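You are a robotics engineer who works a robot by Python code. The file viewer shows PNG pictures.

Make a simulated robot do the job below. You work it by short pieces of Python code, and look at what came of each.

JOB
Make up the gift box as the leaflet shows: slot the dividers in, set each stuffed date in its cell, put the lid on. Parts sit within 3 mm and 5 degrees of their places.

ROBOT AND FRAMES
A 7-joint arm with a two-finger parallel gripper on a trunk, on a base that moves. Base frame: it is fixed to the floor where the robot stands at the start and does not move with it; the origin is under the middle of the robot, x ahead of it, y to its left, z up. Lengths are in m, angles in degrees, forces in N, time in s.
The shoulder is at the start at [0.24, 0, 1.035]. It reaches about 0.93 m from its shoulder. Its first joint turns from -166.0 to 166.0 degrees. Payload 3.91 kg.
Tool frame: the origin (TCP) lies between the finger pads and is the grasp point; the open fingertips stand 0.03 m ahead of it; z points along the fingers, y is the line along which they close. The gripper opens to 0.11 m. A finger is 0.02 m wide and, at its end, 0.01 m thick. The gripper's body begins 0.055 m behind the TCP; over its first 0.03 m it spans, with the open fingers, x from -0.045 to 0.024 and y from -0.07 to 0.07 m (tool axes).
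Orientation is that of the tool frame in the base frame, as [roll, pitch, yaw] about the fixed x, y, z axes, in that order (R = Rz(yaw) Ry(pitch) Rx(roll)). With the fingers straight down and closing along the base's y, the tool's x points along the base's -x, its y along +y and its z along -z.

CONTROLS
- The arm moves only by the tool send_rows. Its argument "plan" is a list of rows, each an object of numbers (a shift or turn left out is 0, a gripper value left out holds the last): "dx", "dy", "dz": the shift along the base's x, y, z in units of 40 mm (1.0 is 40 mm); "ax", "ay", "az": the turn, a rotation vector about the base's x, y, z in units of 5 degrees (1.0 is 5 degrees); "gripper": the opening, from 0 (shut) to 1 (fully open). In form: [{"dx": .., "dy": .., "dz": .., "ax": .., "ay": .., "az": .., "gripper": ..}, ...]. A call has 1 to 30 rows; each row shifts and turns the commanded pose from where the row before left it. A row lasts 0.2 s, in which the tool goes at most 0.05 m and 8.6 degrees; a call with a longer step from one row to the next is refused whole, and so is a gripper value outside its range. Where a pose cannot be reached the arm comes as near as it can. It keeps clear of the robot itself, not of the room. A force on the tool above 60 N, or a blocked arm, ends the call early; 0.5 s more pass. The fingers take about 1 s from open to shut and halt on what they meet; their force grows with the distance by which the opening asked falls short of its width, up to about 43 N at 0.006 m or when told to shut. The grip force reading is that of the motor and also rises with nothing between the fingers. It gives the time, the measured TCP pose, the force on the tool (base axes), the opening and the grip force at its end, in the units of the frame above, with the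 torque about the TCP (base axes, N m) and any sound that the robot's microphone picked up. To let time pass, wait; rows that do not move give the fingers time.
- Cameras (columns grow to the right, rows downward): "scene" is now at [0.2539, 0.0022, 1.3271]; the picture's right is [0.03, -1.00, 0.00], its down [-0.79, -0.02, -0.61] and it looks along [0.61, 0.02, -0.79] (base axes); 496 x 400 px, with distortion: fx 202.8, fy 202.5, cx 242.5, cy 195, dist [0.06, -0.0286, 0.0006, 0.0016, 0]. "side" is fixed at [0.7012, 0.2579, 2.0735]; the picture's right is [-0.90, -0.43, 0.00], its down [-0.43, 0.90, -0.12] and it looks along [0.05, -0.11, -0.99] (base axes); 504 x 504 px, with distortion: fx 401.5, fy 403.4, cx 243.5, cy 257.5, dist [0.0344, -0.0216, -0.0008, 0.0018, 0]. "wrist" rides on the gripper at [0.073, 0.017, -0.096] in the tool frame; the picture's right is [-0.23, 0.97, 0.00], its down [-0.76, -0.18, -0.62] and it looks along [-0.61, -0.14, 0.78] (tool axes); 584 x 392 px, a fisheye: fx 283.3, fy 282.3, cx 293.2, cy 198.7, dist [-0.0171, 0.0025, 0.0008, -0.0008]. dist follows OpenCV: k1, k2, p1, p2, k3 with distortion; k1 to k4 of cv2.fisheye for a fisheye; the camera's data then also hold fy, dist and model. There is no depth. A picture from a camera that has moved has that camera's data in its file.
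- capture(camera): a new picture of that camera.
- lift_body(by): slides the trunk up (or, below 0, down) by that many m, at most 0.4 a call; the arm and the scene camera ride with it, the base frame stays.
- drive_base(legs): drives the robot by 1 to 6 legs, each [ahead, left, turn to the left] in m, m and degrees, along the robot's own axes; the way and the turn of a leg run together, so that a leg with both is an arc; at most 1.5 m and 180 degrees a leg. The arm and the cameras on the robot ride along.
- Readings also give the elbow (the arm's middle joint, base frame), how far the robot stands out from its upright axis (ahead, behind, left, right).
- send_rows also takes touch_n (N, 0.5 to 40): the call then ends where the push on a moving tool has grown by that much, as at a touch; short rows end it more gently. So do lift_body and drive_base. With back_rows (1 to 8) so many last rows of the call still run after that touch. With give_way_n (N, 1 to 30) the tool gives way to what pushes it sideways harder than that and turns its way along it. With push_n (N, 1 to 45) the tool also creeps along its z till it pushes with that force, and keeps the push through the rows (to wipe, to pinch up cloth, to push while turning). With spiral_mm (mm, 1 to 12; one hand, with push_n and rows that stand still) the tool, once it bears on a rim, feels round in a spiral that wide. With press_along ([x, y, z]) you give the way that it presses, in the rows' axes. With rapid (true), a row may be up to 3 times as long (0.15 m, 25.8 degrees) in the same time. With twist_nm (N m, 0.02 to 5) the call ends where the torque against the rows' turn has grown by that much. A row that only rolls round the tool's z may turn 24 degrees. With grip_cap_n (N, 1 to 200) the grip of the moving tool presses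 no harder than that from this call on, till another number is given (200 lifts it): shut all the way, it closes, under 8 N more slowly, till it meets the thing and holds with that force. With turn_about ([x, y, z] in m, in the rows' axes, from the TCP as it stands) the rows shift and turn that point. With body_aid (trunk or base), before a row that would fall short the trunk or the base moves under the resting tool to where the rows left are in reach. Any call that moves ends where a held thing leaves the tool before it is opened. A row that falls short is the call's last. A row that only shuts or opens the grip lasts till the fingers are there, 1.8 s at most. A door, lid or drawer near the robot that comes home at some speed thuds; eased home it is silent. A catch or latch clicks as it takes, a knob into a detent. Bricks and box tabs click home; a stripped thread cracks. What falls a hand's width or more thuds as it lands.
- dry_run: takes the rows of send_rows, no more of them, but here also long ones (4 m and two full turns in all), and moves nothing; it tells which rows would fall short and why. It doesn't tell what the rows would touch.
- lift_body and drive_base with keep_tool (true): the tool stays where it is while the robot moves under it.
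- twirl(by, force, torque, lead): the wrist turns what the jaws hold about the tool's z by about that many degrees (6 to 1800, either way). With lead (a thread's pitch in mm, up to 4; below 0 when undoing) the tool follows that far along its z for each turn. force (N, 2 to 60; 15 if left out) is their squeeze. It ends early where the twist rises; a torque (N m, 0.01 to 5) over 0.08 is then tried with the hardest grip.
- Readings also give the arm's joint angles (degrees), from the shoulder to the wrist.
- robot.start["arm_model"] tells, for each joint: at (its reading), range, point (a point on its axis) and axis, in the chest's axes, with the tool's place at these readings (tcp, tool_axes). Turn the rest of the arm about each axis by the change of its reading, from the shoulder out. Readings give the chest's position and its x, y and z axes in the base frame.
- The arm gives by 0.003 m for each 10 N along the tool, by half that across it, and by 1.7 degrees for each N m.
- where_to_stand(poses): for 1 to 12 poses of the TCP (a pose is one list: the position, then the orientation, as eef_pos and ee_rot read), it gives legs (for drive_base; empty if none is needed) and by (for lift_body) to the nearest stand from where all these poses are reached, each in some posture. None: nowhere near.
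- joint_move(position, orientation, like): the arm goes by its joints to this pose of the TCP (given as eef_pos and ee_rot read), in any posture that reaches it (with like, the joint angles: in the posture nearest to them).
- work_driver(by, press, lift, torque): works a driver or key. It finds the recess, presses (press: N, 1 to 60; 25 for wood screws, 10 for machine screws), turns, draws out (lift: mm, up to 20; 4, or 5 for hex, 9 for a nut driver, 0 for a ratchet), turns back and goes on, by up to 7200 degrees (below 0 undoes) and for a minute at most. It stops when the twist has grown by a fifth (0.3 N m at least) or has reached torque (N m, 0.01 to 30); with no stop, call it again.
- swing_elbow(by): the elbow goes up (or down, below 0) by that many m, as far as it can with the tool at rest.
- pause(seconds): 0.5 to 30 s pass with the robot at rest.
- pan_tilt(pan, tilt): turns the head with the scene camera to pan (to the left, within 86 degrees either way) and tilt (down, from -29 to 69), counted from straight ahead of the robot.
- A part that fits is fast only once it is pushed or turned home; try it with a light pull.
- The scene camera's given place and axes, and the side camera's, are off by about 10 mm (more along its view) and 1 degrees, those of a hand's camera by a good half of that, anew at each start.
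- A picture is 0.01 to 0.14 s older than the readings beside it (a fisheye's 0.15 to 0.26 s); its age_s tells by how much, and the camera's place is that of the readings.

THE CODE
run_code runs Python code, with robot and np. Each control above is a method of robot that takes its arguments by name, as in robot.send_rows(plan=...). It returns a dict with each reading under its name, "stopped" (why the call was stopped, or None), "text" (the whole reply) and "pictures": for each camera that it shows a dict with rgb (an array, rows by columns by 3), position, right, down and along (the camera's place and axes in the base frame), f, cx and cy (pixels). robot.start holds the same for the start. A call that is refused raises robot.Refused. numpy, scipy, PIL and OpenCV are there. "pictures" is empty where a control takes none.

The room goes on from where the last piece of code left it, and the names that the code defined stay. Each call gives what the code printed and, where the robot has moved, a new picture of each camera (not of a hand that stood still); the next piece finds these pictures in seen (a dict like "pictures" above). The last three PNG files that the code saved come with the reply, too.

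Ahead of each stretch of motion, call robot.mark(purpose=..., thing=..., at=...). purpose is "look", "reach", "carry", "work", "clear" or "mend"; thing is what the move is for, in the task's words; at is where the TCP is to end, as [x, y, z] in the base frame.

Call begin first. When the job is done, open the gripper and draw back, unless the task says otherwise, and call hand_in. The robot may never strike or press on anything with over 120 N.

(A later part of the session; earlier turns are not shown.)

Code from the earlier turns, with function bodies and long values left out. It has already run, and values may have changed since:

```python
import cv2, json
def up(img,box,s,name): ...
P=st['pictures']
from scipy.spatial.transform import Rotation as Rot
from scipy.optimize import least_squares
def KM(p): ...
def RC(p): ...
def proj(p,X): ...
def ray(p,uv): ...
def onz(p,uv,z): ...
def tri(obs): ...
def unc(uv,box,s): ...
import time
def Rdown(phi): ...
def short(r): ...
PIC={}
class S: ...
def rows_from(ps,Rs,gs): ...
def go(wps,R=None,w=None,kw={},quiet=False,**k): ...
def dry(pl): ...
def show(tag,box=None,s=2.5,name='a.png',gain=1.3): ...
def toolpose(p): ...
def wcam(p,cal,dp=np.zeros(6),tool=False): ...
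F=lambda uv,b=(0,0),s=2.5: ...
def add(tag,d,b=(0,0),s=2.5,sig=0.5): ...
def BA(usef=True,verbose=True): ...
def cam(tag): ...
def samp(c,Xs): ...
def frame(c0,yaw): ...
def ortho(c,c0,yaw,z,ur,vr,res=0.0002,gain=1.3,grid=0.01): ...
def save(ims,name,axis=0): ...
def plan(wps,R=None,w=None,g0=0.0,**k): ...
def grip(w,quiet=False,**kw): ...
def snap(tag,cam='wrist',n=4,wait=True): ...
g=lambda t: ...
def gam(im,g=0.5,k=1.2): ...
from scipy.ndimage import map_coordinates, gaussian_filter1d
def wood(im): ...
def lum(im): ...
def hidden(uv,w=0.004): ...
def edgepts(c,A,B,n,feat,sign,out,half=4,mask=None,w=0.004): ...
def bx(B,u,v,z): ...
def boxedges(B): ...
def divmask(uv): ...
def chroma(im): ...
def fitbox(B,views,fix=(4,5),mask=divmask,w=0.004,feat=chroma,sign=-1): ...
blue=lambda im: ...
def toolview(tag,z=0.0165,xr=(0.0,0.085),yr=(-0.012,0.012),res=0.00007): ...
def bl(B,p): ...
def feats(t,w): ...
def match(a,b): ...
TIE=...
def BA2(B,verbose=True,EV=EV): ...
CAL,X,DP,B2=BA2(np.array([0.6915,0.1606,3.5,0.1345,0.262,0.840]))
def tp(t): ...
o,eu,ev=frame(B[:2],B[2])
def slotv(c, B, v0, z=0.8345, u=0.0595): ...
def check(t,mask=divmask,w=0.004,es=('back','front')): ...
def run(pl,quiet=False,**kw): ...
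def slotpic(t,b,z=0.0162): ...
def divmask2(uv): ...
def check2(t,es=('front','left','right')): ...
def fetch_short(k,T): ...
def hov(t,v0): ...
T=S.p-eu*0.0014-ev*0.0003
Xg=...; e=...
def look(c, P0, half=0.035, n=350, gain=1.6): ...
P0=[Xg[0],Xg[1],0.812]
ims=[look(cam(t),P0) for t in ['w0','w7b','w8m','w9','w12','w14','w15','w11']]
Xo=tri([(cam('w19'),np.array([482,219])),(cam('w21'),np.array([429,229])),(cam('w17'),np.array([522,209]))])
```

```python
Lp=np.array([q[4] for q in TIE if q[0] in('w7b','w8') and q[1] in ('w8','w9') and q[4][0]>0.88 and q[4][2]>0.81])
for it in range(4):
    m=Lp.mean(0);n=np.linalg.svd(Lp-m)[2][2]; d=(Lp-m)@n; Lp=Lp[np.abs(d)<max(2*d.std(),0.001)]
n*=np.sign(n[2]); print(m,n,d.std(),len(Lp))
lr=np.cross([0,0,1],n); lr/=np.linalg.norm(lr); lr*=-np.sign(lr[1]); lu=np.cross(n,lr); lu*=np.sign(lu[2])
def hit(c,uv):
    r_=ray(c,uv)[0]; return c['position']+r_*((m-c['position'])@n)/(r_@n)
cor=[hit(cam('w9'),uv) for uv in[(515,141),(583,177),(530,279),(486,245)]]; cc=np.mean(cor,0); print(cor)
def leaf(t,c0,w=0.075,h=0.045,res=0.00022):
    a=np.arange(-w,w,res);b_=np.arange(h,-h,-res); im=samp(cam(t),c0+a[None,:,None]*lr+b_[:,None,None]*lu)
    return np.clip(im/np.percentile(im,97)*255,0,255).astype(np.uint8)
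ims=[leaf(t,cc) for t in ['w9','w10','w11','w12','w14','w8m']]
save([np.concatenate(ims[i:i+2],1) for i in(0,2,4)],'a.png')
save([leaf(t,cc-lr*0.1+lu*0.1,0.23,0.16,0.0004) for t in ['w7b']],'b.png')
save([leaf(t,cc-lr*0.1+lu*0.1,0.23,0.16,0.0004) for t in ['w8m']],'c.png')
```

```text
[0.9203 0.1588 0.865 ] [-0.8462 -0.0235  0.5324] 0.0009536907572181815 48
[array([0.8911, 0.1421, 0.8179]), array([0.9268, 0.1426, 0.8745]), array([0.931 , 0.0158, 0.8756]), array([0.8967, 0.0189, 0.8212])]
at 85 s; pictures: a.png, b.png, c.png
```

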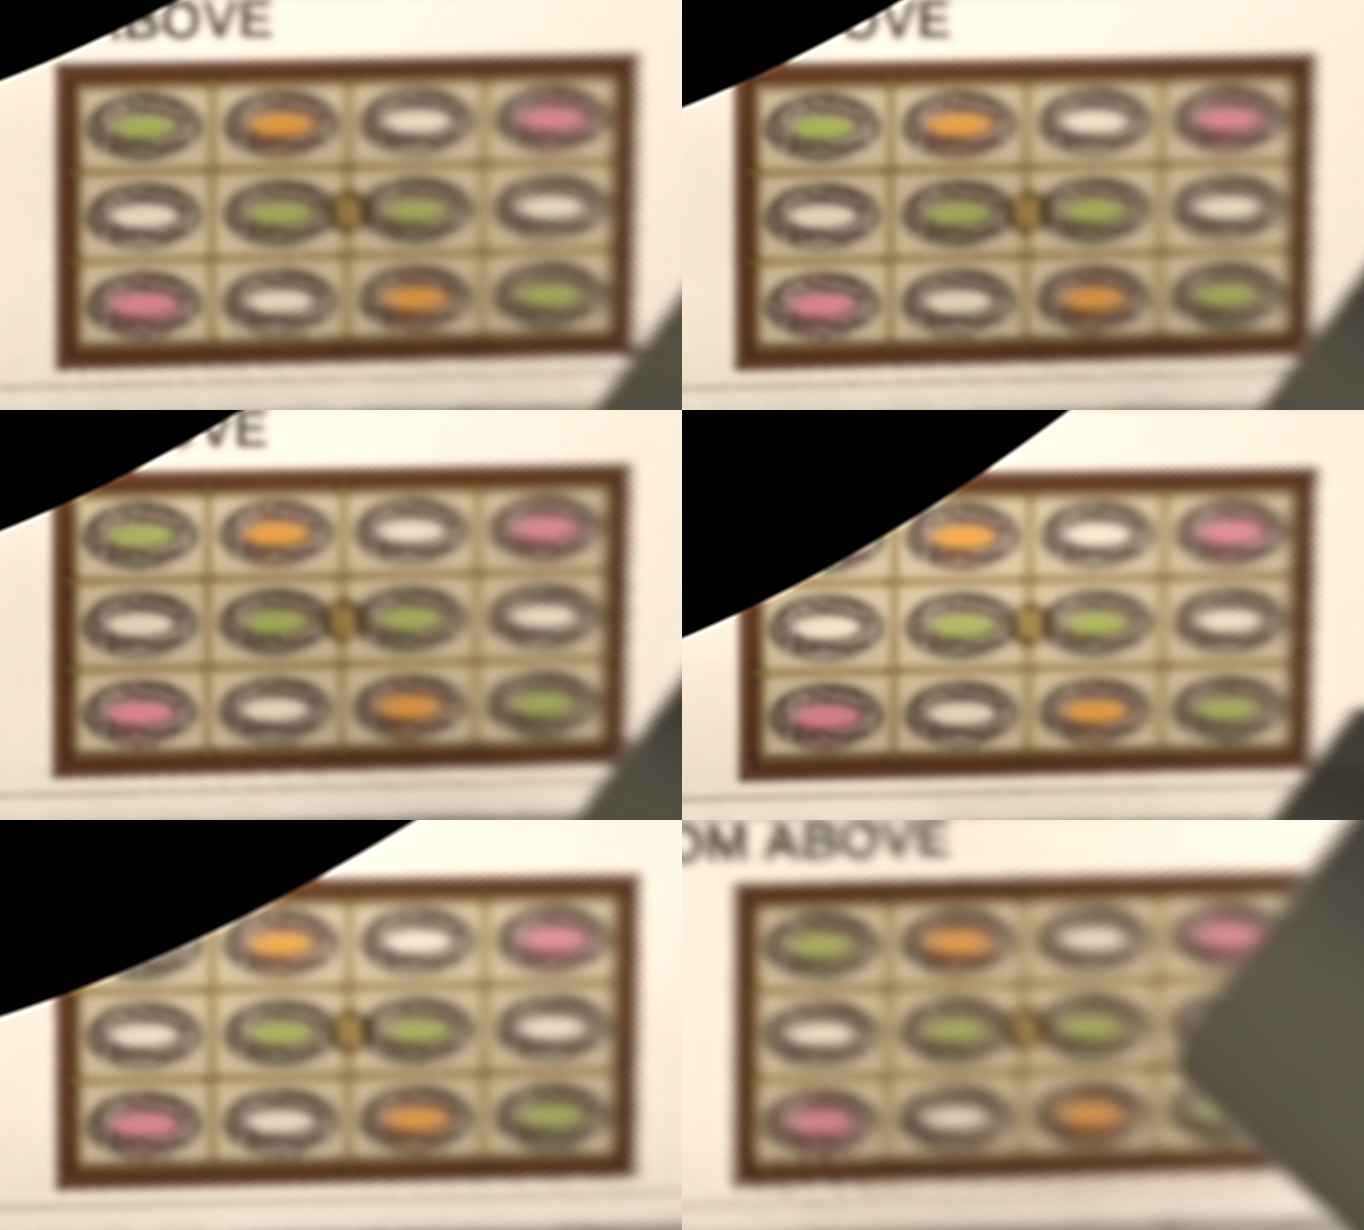

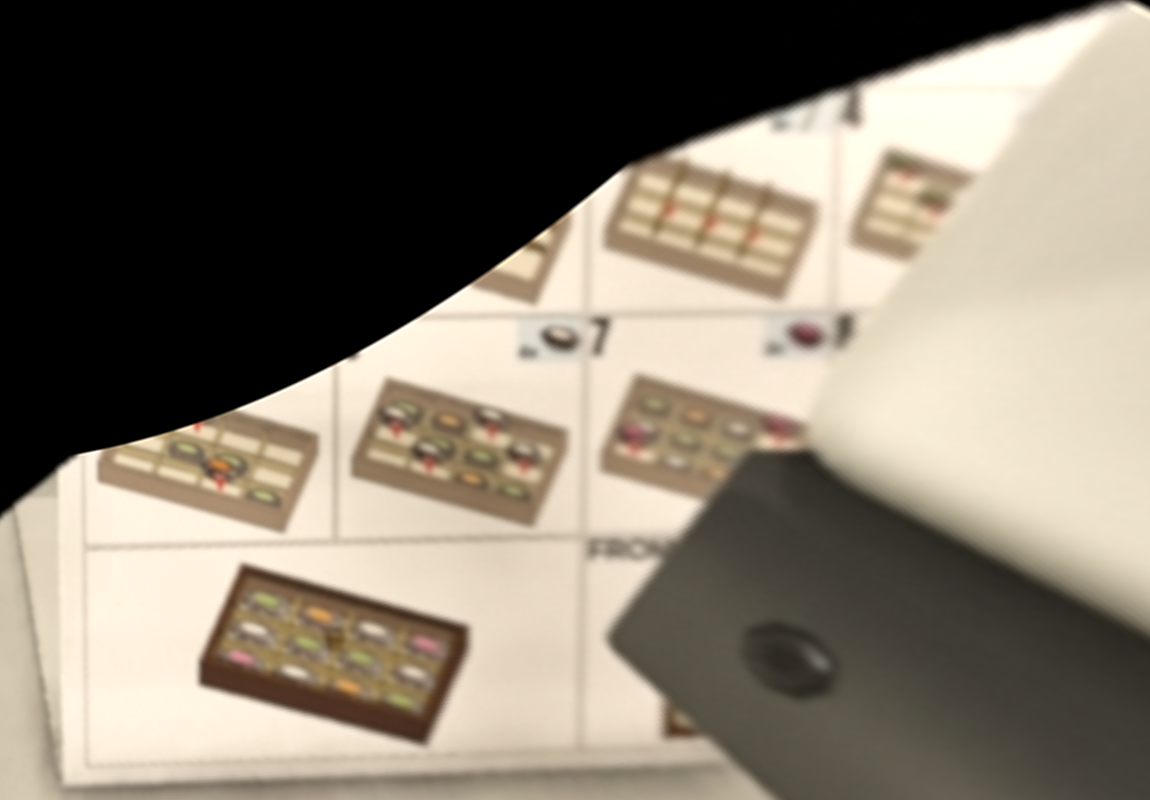

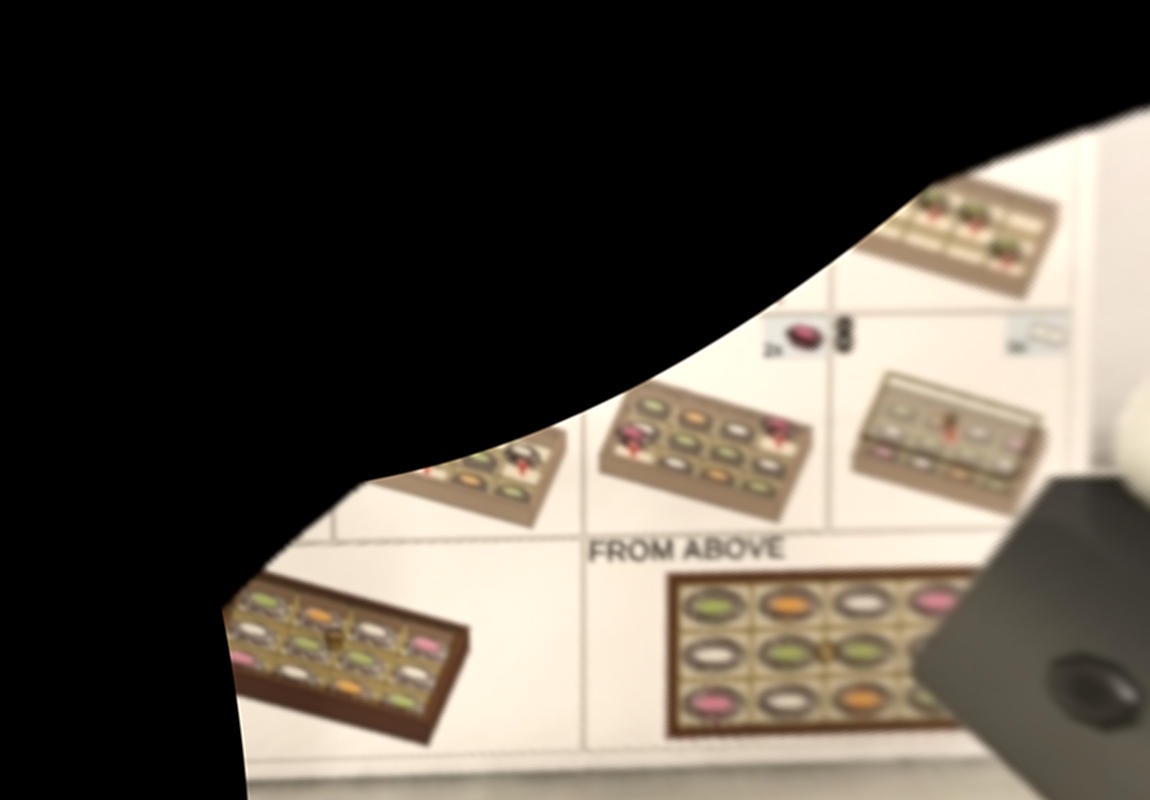

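```python
show('sd1',(180,0,504,260),4.3,'a.png',gain=1.5)
up(gam(PIC['sc0']['rgb'],0.7,1.2),(250,0,496,400),3,'b.png')
for uv in [(385,148),(504,185),(385,138),(504,172)]: print(onz(P['side'],uv,0.0))
for uv in [(372,275),(428,400),(385,275),(445,400)]: print(onz(P['scene'],uv,0.0))
print(S.last['text'])
```

```text
[[ 0.3819 -0.8178  0.    ]]
[[-0.2565 -0.8975  0.    ]]
[[ 0.4041 -0.8683  0.    ]]
[[-0.2307 -0.9626  0.    ]]
[[ 0.6699 -0.7904  0.    ]]
[[ 0.11   -0.8507  0.    ]]
[[ 0.673  -0.8694  0.    ]]
[[ 0.1066 -0.933   0.    ]]
time_s: 85.1
eef_pos: [0.6979, 0.1004, 0.8422]
ee_rot: [179.9, 0.0, 3.3]
force: [0.1, 0.2, 0.6]
mean force: [0.02, -0.06, 0.75]
moment: [0.02, 0.02, 0.0]
opening: 0.0021
grip_force: 43.3
joint angles: [80.7, 99.3, -93.8, 115.5, -83.3, 82.6, 30.7]
elbow: [0.3861, -0.0692, 1.0875]
trunk travel left (down, up): [-0.548, 0.135]
robot x, y, heading: [0.0504, 0.2757, 0.0]
stands out: [0.75, 0.34, 0.34, 0.417]
chest position: [0.1894, 0.2751, 1.0319]
chest axes: [[1.0, 0.0, 0.0], [0.0, 1.0, 0.0], [0.0, 0.0, 1.0]]
head pan, tilt: [1.5, 52.4]
at 85 s; pictures: a.png, b.png
```

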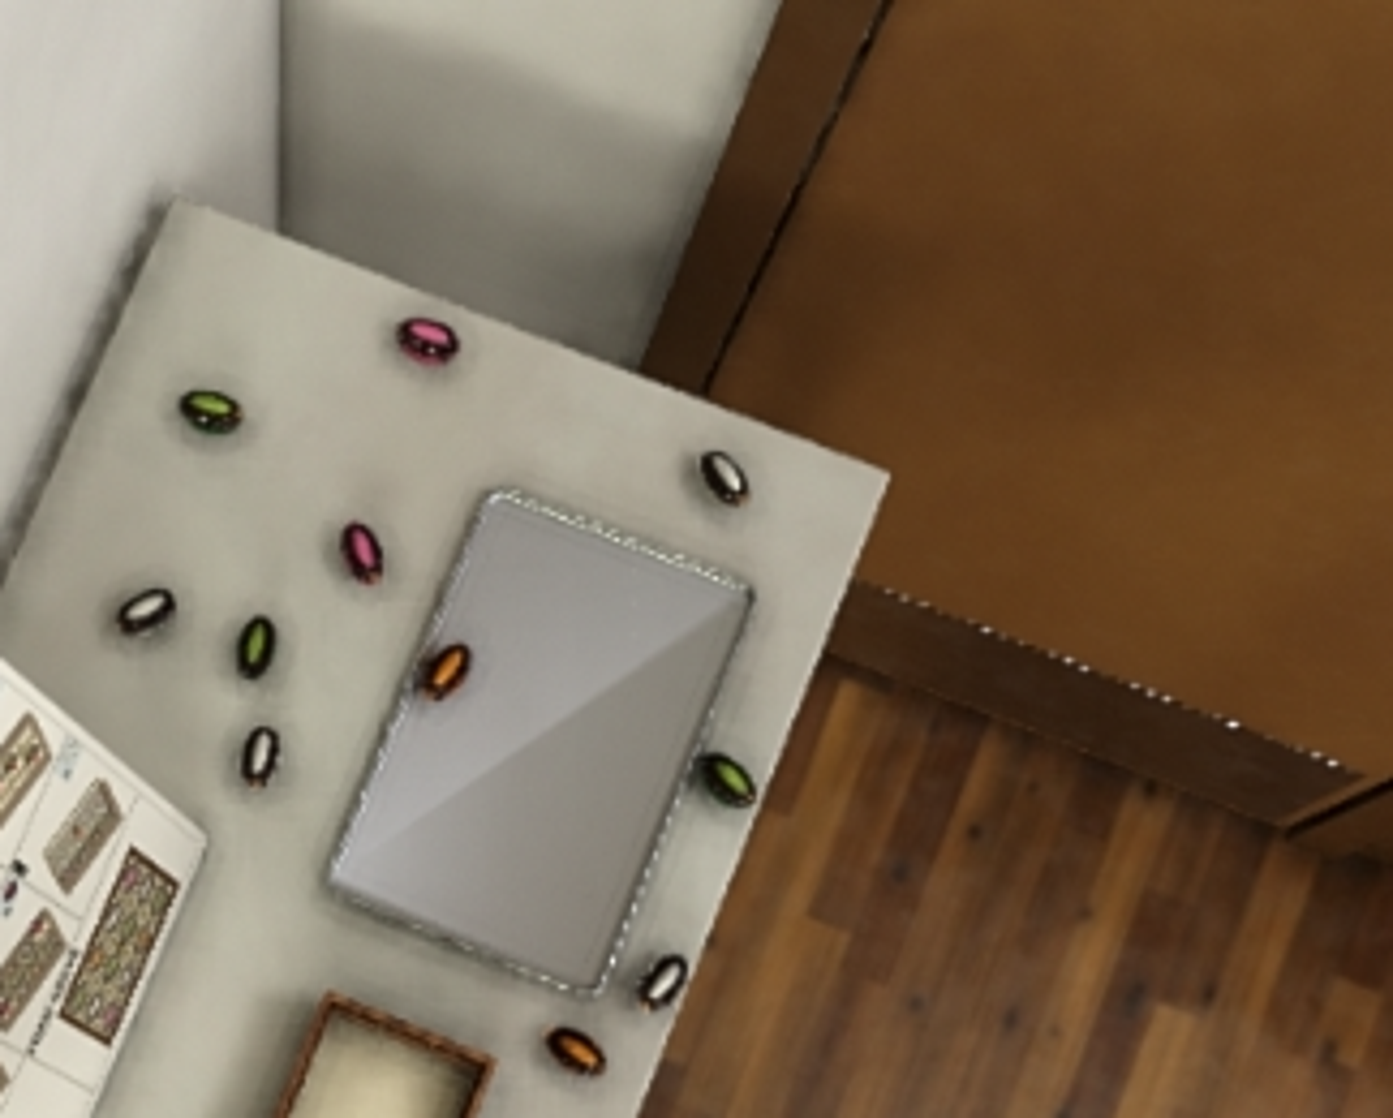

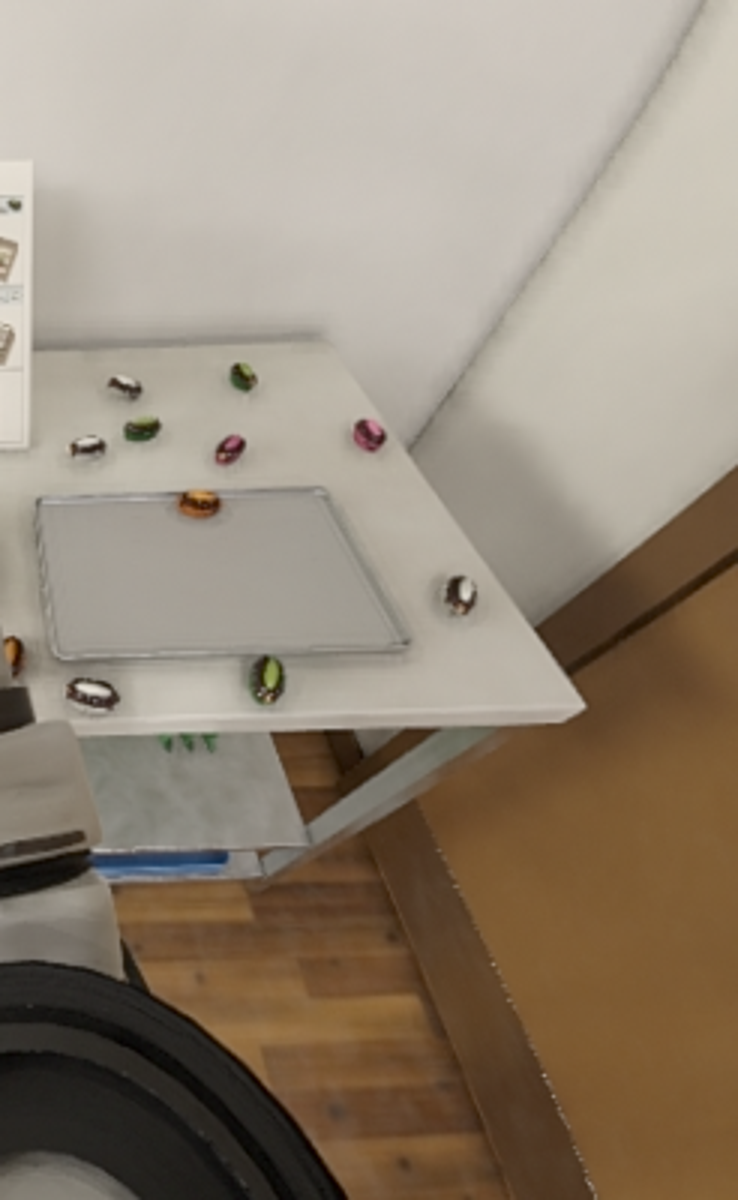

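```python
sdp={'knob':(416,1026),'bBL':(420,441),'bFL':(618,526),'bBR':(583,53),'bFR':(775,132),'lFR':(590,858),'lBR':(407,781),'lBL':(246,1183),'lFL':(435,1266),'L2e':(318,758),'L1e':(243,722),'S3e':(442,763),'S2e':(352,720),'S1e':(260,686),'S3f':(517,573),'S2f':(427,535),'matFR':(710,634)}
KN=dict(X); KN['bBR']=bx(B2,B2[3]/2,-0.131,0.842); KN['bFR']=bx(B2,-B2[3]/2,-0.131,0.842)
def fillblob(img,uv,rad=6):
    x0,y0=int(round(uv[0])),int(round(uv[1])); s=8
    sub=cv2.resize(img[y0-rad-4:y0+rad+5,x0-rad-4:x0+rad+5].astype(np.float32),None,fx=s,fy=s,interpolation=cv2.INTER_CUBIC); g=sub.max(-1)
    from scipy import ndimage as ni
    best=None
    for th in np.linspace(g.min()+5,g.max()-5,40):
        lab,nl=ni.label(g>th); cy=cx=g.shape[0]//2
        for l in range(1,nl+1):
            mk=lab==l
            if mk[0].any() or mk[-1].any() or mk[:,0].any() or mk[:,-1].any() or mk.sum()<200: continue
            if best is None: best=(th,mk)
        if best: break
    th,mk=best; wgt=np.clip(g-th,0,None)*mk; yy,xx=np.mgrid[:g.shape[0],:g.shape[1]]
    pts=np.c_[(xx[mk]+.5)/s-.5+x0-rad-4,(yy[mk]+.5)/s-.5+y0-rad-4]; return pts,wgt[mk]
sd_uv=dict(pA=(279.3,78.3),gA=(228.5,95),wA=(348.2,110.4),pB=(264,128),wB=(213.6,141.6),gB=(239.4,150),wC=(240.2,175.3),oA=(283.6,155.8),gC=(349,181),wD=(334,228),oB=(313.7,244),gD=(305.5,286))
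sc1_uv={k:unc(v,(295,115),7.5) for k,v in dict(pA=(1248,274),gA=(850,113),pB=(888,314),wB=(540,143),gB=(630,259),wC=(494,309),oA=(860,463),gC=(1238,972),wD=(762,1019),oB=(492,911),gD=(123,989)).items()}
sc0_uv={k:unc(v,(250,0),3) for k,v in dict(pA=(374,426),gA=(247,371),pB=(235,443),wB=(128,381),gB=(146,423),wC=(90,441),oA=(202,495),gC=(272,672),wD=(94,689),wA=(466,588)).items()}
BL={k:fillblob(PIC['sd1']['rgb'],v) for k,v in sd_uv.items()}
sdc={k:np.average(p_,0,w_) for k,(p_,w_) in BL.items()}
sc1k={'bFR':unc((566,822),(230,50),5),'bBR':unc((494,643),(230,50),5),'knob':np.array([127.6,226.5]),'lBR':np.array([181,209.3]),'lFR':np.array([175,246.3])}
def adj(p,d):
    q=dict(p); M=RC(p)@Rot.from_rotvec(d[3:]).as_matrix(); q['position']=p['position']+d[:3]; q['right'],q['down'],q['along']=M.T; return q
ks=list(sd_uv)
def resf(x):
    cs_,c0_,c1_=adj(PIC['sd1'],x[:6]),adj(PIC['sc0'],x[6:12]),adj(PIC['sc1'],x[6:12]); Dp=dict(zip(ks,np.c_[x[12:].reshape(-1,2),np.full(12,0.8245)])); Dp['oA'][2]+=0.002
    r=[(proj(cs_,KN[k])[0]-unc(v,(140,220),5))/0.5 for k,v in sdp.items()]
    r+=[(proj(cs_,Dp[k])[0]-sdc[k])/0.3 for k in ks]+[(proj(c1_,Dp[k])[0]-v)/0.5 for k,v in sc1_uv.items()]+[(proj(c0_,Dp[k])[0]-v)/0.5 for k,v in sc0_uv.items()]
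    r+=[(proj(c1_,KN[k])[0]-v)/0.8 for k,v in sc1k.items()]+[(Dp['gD'][:2]-[0.5524,0.124])/0.001]
    r+=[x[:3]/0.015,x[3:6]/0.02,x[6:9]/0.015,x[9:12]/0.02]
    return np.concatenate(r)
so=least_squares(resf,np.r_[np.zeros(12),np.ravel([onz(PIC['sd1'],sdc[k],0.8245)[0,:2] for k in ks])],x_scale=1e-3); print(so.cost*2,len(so.fun),so.x[:12])
SDC=so.x[:6];SCC=so.x[6:12]; cs_=adj(PIC['sd1'],SDC)
DT={}
for i,k in enumerate(ks):
    q=onz(cs_,BL[k][0],0.8245)[:,:2]; Cv=np.cov(q.T,aweights=BL[k][1]); v=np.linalg.eigh(Cv)[1][:,1]
    DT[k]=np.r_[so.x[12+2*i:14+2*i],np.degrees(np.arctan2(v[1],v[0]))%180]; print(k,DT[k])
im=ortho(cs_,(0.8,-0.18),0,0.8245,(-0.32,0.3),(-0.36,0.36),0.0006,grid=0)
for k,d in DT.items():
    for sgn in(-1,1):
        a=np.radians(d[2]); pp=[d[:2]+sgn*t*np.array([np.cos(a),np.sin(a)]) for t in(0.025,0.04)]
        cv2.line(im,*[(int((0.18-q[1])/0.0006),int((1.1-q[0])/0.0006)) for q in pp],(255,0,0),1)
    cv2.putText(im,k,(int((0.18-d[1])/0.0006)+30,int((1.1-d[0])/0.0006)-30),0,0.6,(0,0,255),1)
save(im,'a.png')
```

```text
108.72674225336948 124 [-0.0265  0.0026  0.0019  0.0081 -0.0183 -0.0029  0.0277  0.0105 -0.0132  0.004  -0.0034  0.0071]
pA [ 0.9197 -0.46    4.3289]
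gA [ 1.0448 -0.3285 22.1832]
wA [  0.6664  -0.4541 147.6514]
pB [  0.8905  -0.2839 134.7269]
wB [ 1.0194 -0.1722 54.6814]
gB [  0.9306  -0.1825 103.3963]
wC [  0.8911  -0.1084 103.1359]
oA [ 0.7931 -0.2254 80.8865]
gC [  0.566   -0.2415 155.1924]
wD [ 0.5471 -0.0807 75.544 ]
oB [  0.581   -0.0069 167.7094]
gD [  0.551    0.1236 162.4732]
at 85 s; pictures: a.png
```

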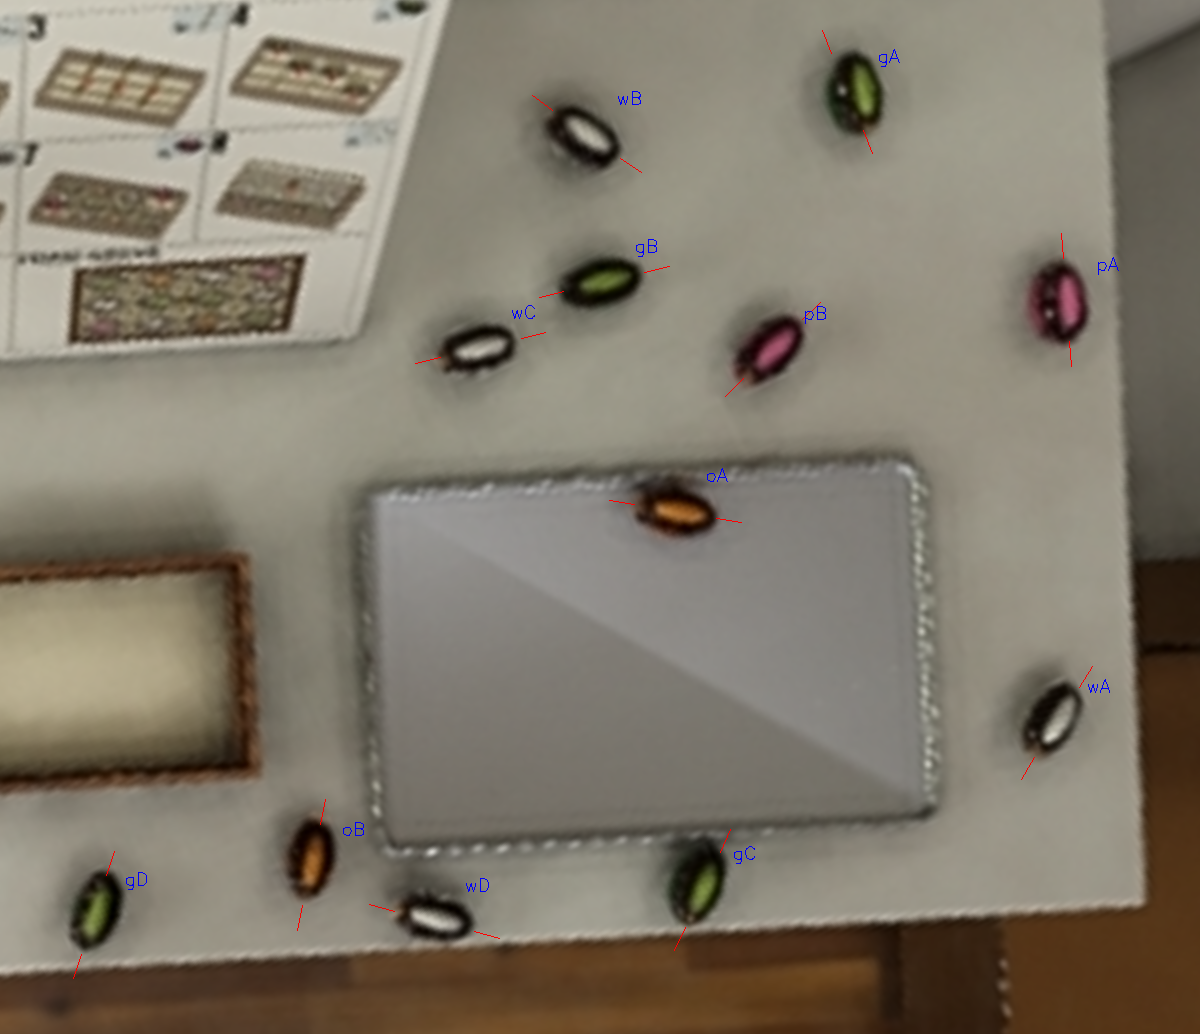

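```python
robot.mark(purpose='clear',thing='short divider',at=[S.p[0],S.p[1],0.90])
grip(0.042,quiet=True)
d=DT['gD']; d[:2]=[0.5518,0.1238]
robot.mark(purpose='reach',thing='green stuffed date',at=[d[0],d[1],0.845])
r=go([np.r_[S.p[:2],0.915],[d[0],d[1],0.915],[d[0],d[1],0.875]],Rdown(d[2]-180),v=0.035,rad=0.03,rot=(0.2,0.9))
snap('gD_h',n=8); show('gD_h',(190,80,400,270),6,'a.png',gain=1.6)
save(ortho(cam('gD_h'),d[:2],d[2]-180,0.8245,(-0.04,0.04),(-0.04,0.04),0.0001,gain=1.8),'b.png')
```

```text
{'stopped': None, 'time_s': 88.2, 'eef_pos': [0.5526, 0.1246, 0.8727], 'ee_rot': [-179.8, -0.1, -17.6], 'force': [0.6, -0.5, -0.1], 'moment': [-0.02, 0.0, 0.01], 'opening': 0.0421, 'grip_force': 0.1, 'joint angles': [101.9, 104.9, -86.1, 141.2, -77.6, 80.7, 56.4]}
    joints allow a turn about the tool's z of: [80.0, -230.0]
   err mm [ 0.8  0.8 -2.3] deg [ 0.16 -0.16 -0.07]
at 89 s; pictures: scene, wrist, side, a.png, b.png
```

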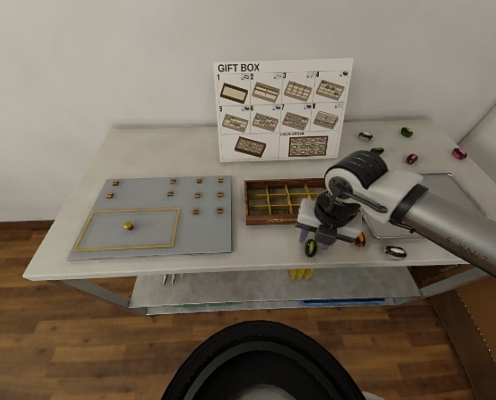

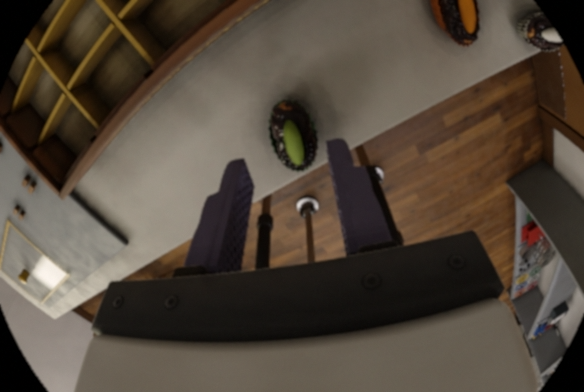

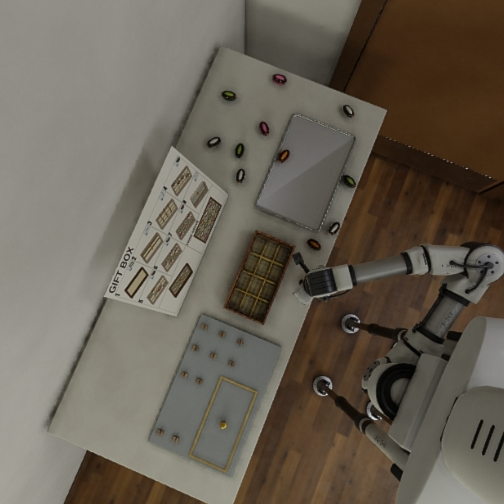

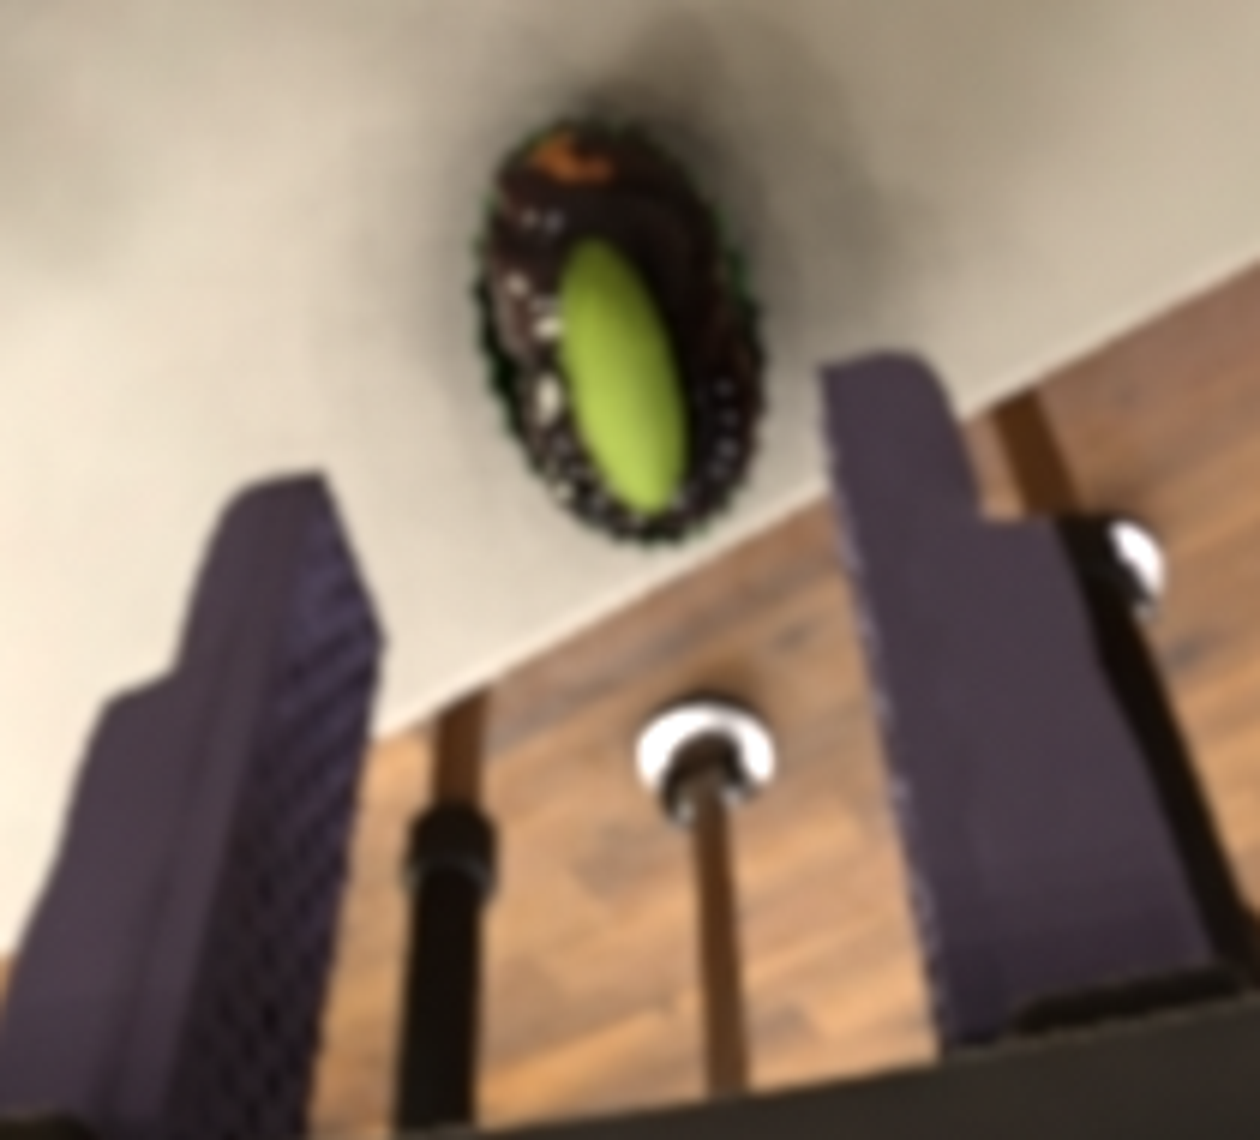

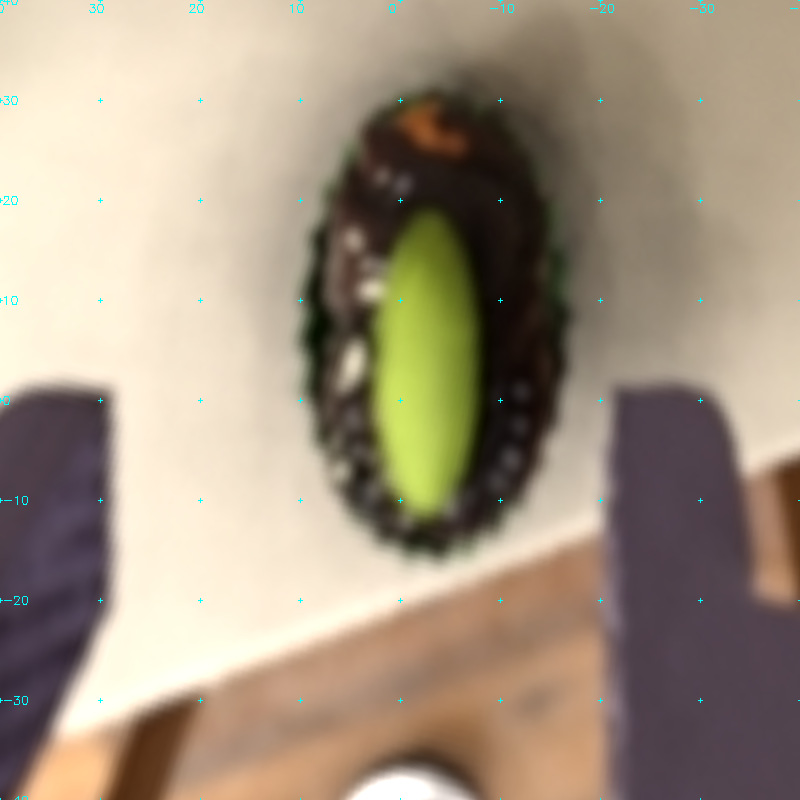

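```python
from scipy.ndimage import gaussian_filter
def viewgrid(c,P0,half=0.036,res=0.0004):
    d=np.array(P0)-c['position'];D=np.linalg.norm(d);d/=D; rr=np.cross(d,[0,0,1.]);rr/=np.linalg.norm(rr); uu=np.cross(rr,d)
    s=np.arange(-half,half,res); Xs=np.array(P0)+s[None,:,None]*rr-s[:,None,None]*uu
    rays=Xs-c['position']; rays/=np.linalg.norm(rays,axis=-1,keepdims=True)
    return dict(o=c['position'],r=rays,im=samp(c,Xs),sig=1.05*D/283/res,uv=proj(c,Xs.reshape(-1,3)))
def ell(o,r,cz,ax):
    o2=(o-[0,0,cz])/ax; r2=r/ax; a=(r2*r2).sum(-1);b=r2@o2;c=o2@o2-1; q=b*b-a*c
    return np.where(q>0,(-b-np.sqrt(np.maximum(q,0)))/a,np.inf)
def render(V,pose,M,Rm=None):
    a=np.radians(pose[3]); Rz=np.array([[np.cos(a),-np.sin(a),0],[np.sin(a),np.cos(a),0],[0,0,1]]) if Rm is None else Rm
    o=(V['o']-pose[:3])@Rz; r=V['r']@Rz
    a1,b1,h,k0,zc,a2,b2,c2,zf,a3,b3,c3=M*1e-3; k0*=10  # k0: bottom scale in percent
    # cone: (x/a1)^2+(y/b1)^2=(k0+(1-k0) z/h)^2
    sl=(1-k0)/h; ox,oy,os=o[0]/a1,o[1]/b1,k0+sl*o[2]; rx,ry,rs=r[...,0]/a1,r[...,1]/b1,sl*r[...,2]
    A=rx*rx+ry*ry-rs*rs;Bq=ox*rx+oy*ry-os*rs;C=ox*ox+oy*oy-os*os;q=Bq*Bq-A*C;sq=np.sqrt(np.maximum(q,0)); tc=np.full(A.shape,np.inf)
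    for sg in(-1,1):
        t=(-Bq+sg*sq)/A; z=o[2]+t*r[...,2]; tc=np.minimum(tc,np.where((q>0)&(z>=0)&(z<=h),t,np.inf))
    T=np.stack([np.full(A.shape,10.),tc,ell(o,r,zc,np.array([a2,b2,c2])),ell(o,r,zf,np.array([a3,b3,c3]))]); return T.argmin(0)
def resid(V,lab):
    L=np.stack([gaussian_filter((lab==i).astype(np.float32),V['sig']) for i in range(4)],-1)[V['m']]
    im=V['f'][V['m']]; A=np.c_[L,L[:,:1]*V['xy'],L[:,3:]*V['xy']]
    co=np.linalg.lstsq(A,im,rcond=None)[0]; return (A@co-im).ravel()
def prep(c,pose,M,w=0.042,P0=None):
    V=viewgrid(c,pose[:3]+[0,0,0.012] if P0 is None else P0); lab=render(V,pose,M)
    from scipy.ndimage import binary_dilation
    V['m']=binary_dilation(lab>0,iterations=int(3+2*V['sig'])); 
    n=lab.shape[0]; yy,xx=np.mgrid[:n,:n]; V['m']&=((yy+xx)%2==0)
    idx=np.where(V['m'].ravel())[0]; hid=hidden(V['uv'][idx],w); mm=V['m'].ravel(); mm[idx[hid]]=False; V['m']=mm.reshape(n,n)
    V['xy']=np.c_[xx[V['m']],yy[V['m']]]/n-0.5
    im=V['im']/np.percentile(V['im'],80); V['f']=np.stack([np.sqrt(np.clip(im.mean(-1),0,1)),2.5*(im[...,1]-im[...,2])/(im.mean(-1)+0.3),2.5*(im[...,1]-im[...,0])/(im.mean(-1)+0.3)],-1)
    return V
def overlay(V,lab,s=2):
    im=cv2.resize(gam(np.clip(V['im'],0,255),0.7,1.6),None,fx=s,fy=s,interpolation=cv2.INTER_CUBIC); L=cv2.resize(lab.astype(np.uint8),None,fx=s,fy=s,interpolation=cv2.INTER_NEAREST)
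    e=(np.diff(L,axis=0,prepend=L[:1])!=0)|(np.diff(L,axis=1,prepend=L[:,:1])!=0); im[e]=(255,0,0); return im
M=np.array([25,14,12,78,13.5,23,12,10,22,15.5,5.5,5.]); pose=np.array([0.5535,0.1215,0.801,-18.])
WV=[('gD_h',.042),('w8m',.004),('w9',.004),('w12',.004),('w14',.004),('w15',.004),('w0',.11)]
VS=[prep(cam(t),pose,M,w) for t,w in WV]
def fr(x):
    ps=np.r_[x[:3]*1e-3,x[3]]; off=x[16:].reshape(-1,3)
    return np.concatenate([resid(V,render(V,ps+np.r_[off[i]*1e-3,0],x[4:16]))/V['sig']/0.15*0.4 for i,V in enumerate(VS)]+[x[16:]/0.5*2,[(x[2]-801)/1.5*2]])
def gn(f,x,h,it=6,c=None):
    for i in range(it):
        r0=f(x); J=np.stack([(f(x+h*e)-f(x-h*e))/2 for e in np.eye(len(x))],1)/h
        x=x-np.linalg.solve(J.T@J+1e-3*np.eye(len(x)),J.T@r0)
    return x
t0=time.time(); x=np.r_[pose[:3]*1e3,pose[3],M,np.zeros(3*len(VS))]; h=np.full(len(x),0.4);h[3]=1;h[7]=2
x=gn(fr,x,h,4); print(x[:4],x[4:16],x[16:],time.time()-t0)
M=x[4:16];pose=np.r_[x[:3]*1e-3,x[3]]
ims=[overlay(V,render(V,pose+np.r_[x[16+3*i:19+3*i]*1e-3,0],M)) for i,V in enumerate(VS)]; ims.append(ims[0]*0)
save([np.concatenate(ims[:4],1),np.concatenate(ims[4:],1)],'a.png')
```

```text
[552.3342 121.9513 799.3903 -18.5674] [25.0843 13.0647 14.4924 74.3779 13.1881 24.5407 13.1378  9.819  22.6216 15.4511  5.8309  4.6717] [ 0.5104 -0.744  -0.4885  0.2898  0.3354 -0.3989 -0.2483  0.3431  0.0849  0.1117 -0.3845  0.0087 -0.3287  0.2209  0.1781 -0.3232  0.2459  0.4393 -0.0116
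 -0.0169 -0.0023] 34.92075514793396
at 89 s; pictures: a.png
```

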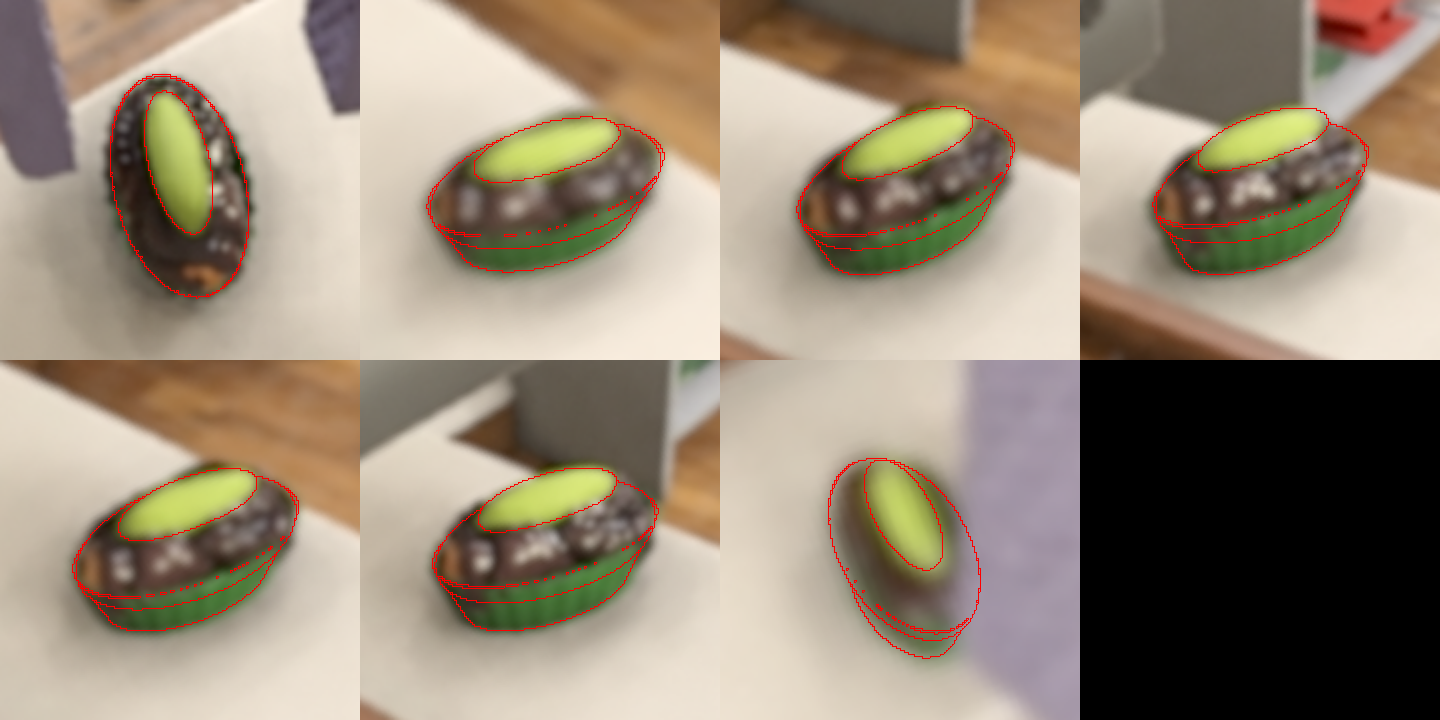

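```python
def cfeat(col):
    if col=='g': return lambda im:np.sqrt(np.clip(im[...,1]-im[...,2],0,None)+3)
    if col=='o': return lambda im:np.sqrt(np.clip(im[...,0]-im[...,2],0,None)+3)
    if col=='p': return lambda im:np.sqrt(np.clip(im[...,0]-im[...,1],0,None)+3)
    if col=='w': return lambda im:np.sqrt(np.clip(im[...,1],0,None)+3)
def ellfit(c,e,z,feat,sign=-1,srch=(0.0035,0.002,0.0012),free=5):
    e=np.array(e,float); th=np.linspace(0,2*np.pi,72,endpoint=False)
    def geo(e):
        a=np.radians(e[2]);Rz=np.array([[np.cos(a),-np.sin(a)],[np.sin(a),np.cos(a)]])
        p=np.c_[e[3]*np.cos(th),e[4]*np.sin(th)]@Rz.T+e[:2]; n=np.c_[np.cos(th)/e[3],np.sin(th)/e[4]]@Rz.T; return p,n/np.linalg.norm(n,axis=1)[:,None]
    e0=e.copy()
    for hs in srch:
        p,n=geo(e); s=np.arange(-hs-0.001,hs+0.001,0.0001); Q=p[:,None]+n[:,None]*s[None,:,None]
        f=feat(samp(c,np.concatenate([Q,np.full(Q.shape[:2]+(1,),z)],-1))); g=sign*gaussian_filter1d(f,3,order=1,axis=1); g[:,:10]=0;g[:,-10:]=0
        j=g.argmax(1); q=Q[np.arange(72),j]; wt=np.clip(g.max(1)/(np.median(g.max(1))+1e-9),0,1)
        def rs(x):
            p,n=geo(x); return np.r_[((q-p)*n).sum(1)*1e3*wt,(x[3:]-e0[3:])*1e3*0.7]
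        so=least_squares(rs,e,loss='cauchy',f_scale=0.25,x_scale=[1e-3,1e-3,3,1e-3,1e-3]); e=so.x
    return e,np.median(np.abs(so.fun[:72])),q
def blobinit(c,xy,z,col,R=0.012,ang=0):
    # best place of a filling-shaped template near xy
    s=np.arange(-0.035,0.035,0.0005); Xs=np.stack(np.broadcast_arrays(xy[0]+s[None,:],xy[1]+s[:,None],z),-1); f=cfeat(col)(samp(c,Xs)).astype(np.float32); best=(-1e9,)
    k=np.arange(-0.02,0.0201,0.0005)
    for a in ang+np.arange(-15,16,5):
        ca,sa=np.cos(np.radians(a)),np.sin(np.radians(a)); u=k[None,:]*ca+k[:,None]*sa; v=-k[None,:]*sa+k[:,None]*ca
        i1=(u/0.015)**2+(v/0.005)**2<1; i2=((u/0.019)**2+(v/0.009)**2<1)&~i1; K=(i1/i1.sum()-i2/i2.sum()).astype(np.float32)
        sc=cv2.filter2D(f,-1,K); sc[np.hypot(s[None,:],s[:,None])>R]=-1e9; j=np.unravel_index(sc.argmax(),sc.shape)
        if sc[j]>best[0]: best=(sc[j],xy[0]+s[j[1]],xy[1]+s[j[0]],a)
    return list(best[1:])
ZF=0.0215 # height of the filling's outline above the cup's bottom
def date(c,xy,ang,z0,col,R=0.012,outline=False,pic=None):
    z=z0+ZF; e,md,q=ellfit(c,blobinit(c,xy,z,col,R,ang)+[0.0153,0.0053],z,cfeat(col))
    print('  filling',np.array2string(e[:2],precision=5),'ang %.1f axes %.1f %.1f med %.2f'%(e[2],e[3]*1e3,e[4]*1e3,md))
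    if outline:
        e2,md2,_=ellfit(c,[*e[:3],0.025,0.0135],z0+0.0135,lambda im:np.sqrt(np.clip(im.mean(-1),0,None)),1)
        print('  outline',np.array2string(e2[:2],precision=5),'ang %.1f axes %.1f %.1f med %.2f'%(e2[2],e2[3]*1e3,e2[4]*1e3,md2))
    if pic is not None:
        im=ortho(c,e[:2],e[2],z,(-0.035,0.035),(-0.03,0.03),0.00015,gain=1.8,grid=0); cv2.ellipse(im,(200,233),(int(e[4]/0.00015),int(e[3]/0.00015)),0,0,360,(255,0,0),1); pic.append(im)
    return e
ZT=0.800
pics=[]; e=date(cam('gD_h'),DT['gD'][:2],-17.5,ZT,'g',outline=True,pic=pics); a,R=tp('gD_h'); print(a,S.p)
G=np.r_[e[:2]+0.5*(S.p-a)[:2],0.8440]; print(G)
robot.mark(purpose='reach',thing='green stuffed date',at=G.tolist())
r=go([np.r_[G[:2],0.866],G],Rdown(e[2]),v=0.012,rad=0.005,rot=(0,0.6))
snap('gD_0'); date(cam('gD_0'),e[:2],e[2],ZT,'g',pic=pics); print(tp('gD_0')[0])
r=grip(0,grip_cap_n=5)
snap('gD_1'); short(S.last); date(cam('gD_1'),e[:2],e[2],ZT,'g',pic=pics)
save(pics,'a.png',1); show('gD_1',(190,80,400,270),6,'b.png',gain=1.8)
```

```text
filling [0.55304 0.12099] ang -18.7 axes 15.7 5.7 med 0.15
  outline [0.55356 0.12091] ang -18.7 axes 25.0 13.8 med 0.14
[0.5529 0.1244 0.8725] [0.5518 0.1238 0.875 ]
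[0.5525 0.1207 0.844 ]
{'stopped': None, 'time_s': 90.1, 'eef_pos': [0.555, 0.1215, 0.8427], 'ee_rot': [-180.0, 0.0, -18.7], 'force': [-0.7, -0.1, 0.1], 'moment': [-0.02, -0.01, -0.02], 'opening': 0.0421, 'grip_force': 0.1, 'joint angles': [101.0, 102.9, -91.3, 141.3, -82.9, 79.2, 58.1]}
    joints allow a turn about the tool's z of: [110.0, -230.0]
   err mm [ 2.5  0.8 -1.3] deg [ 0. -0. -0.]
  filling [0.55309 0.12136] ang -19.5 axes 16.0 5.6 med 0.10
[0.5543 0.1218 0.8434]
{'stopped': None, 'time_s': 92.9, 'eef_pos': [0.5551, 0.1215, 0.8428], 'ee_rot': [-180.0, 0.1, -18.7], 'force': [-0.7, -0.1, -0.6], 'moment': [0.02, 0.01, 0.0], 'opening': 0.0285, 'grip_force': 5.6, 'joint angles': [101.0, 102.9, -91.3, 141.3, -82.9, 79.2, 58.1]}
    mean force: [0.07, -0.1, -0.08]
    joints allow a turn about the tool's z of: [110.0, -230.0]
   err mm [ 2.6  0.8 -1.2] deg [ 0.03  0.09 -0.  ]
{'stopped': None, 'time_s': 93.4, 'eef_pos': [0.5551, 0.1215, 0.8428], 'ee_rot': [-180.0, 0.1, -18.7], 'force': [-0.5, -0.1, -0.1], 'moment': [-0.01, -0.01, 0.01], 'opening': 0.0285, 'grip_force': 5.3, 'joint angles': [101.0, 102.9, -91.3, 141.3, -82.9, 79.2, 58.1]}
    mean force: [0.32, -0.18, 0.4]
  filling [0.5534  0.12211] ang -19.3 axes 15.9 5.6 med 0.10
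at 93 s; pictures: scene, wrist, side, a.png, b.png
```

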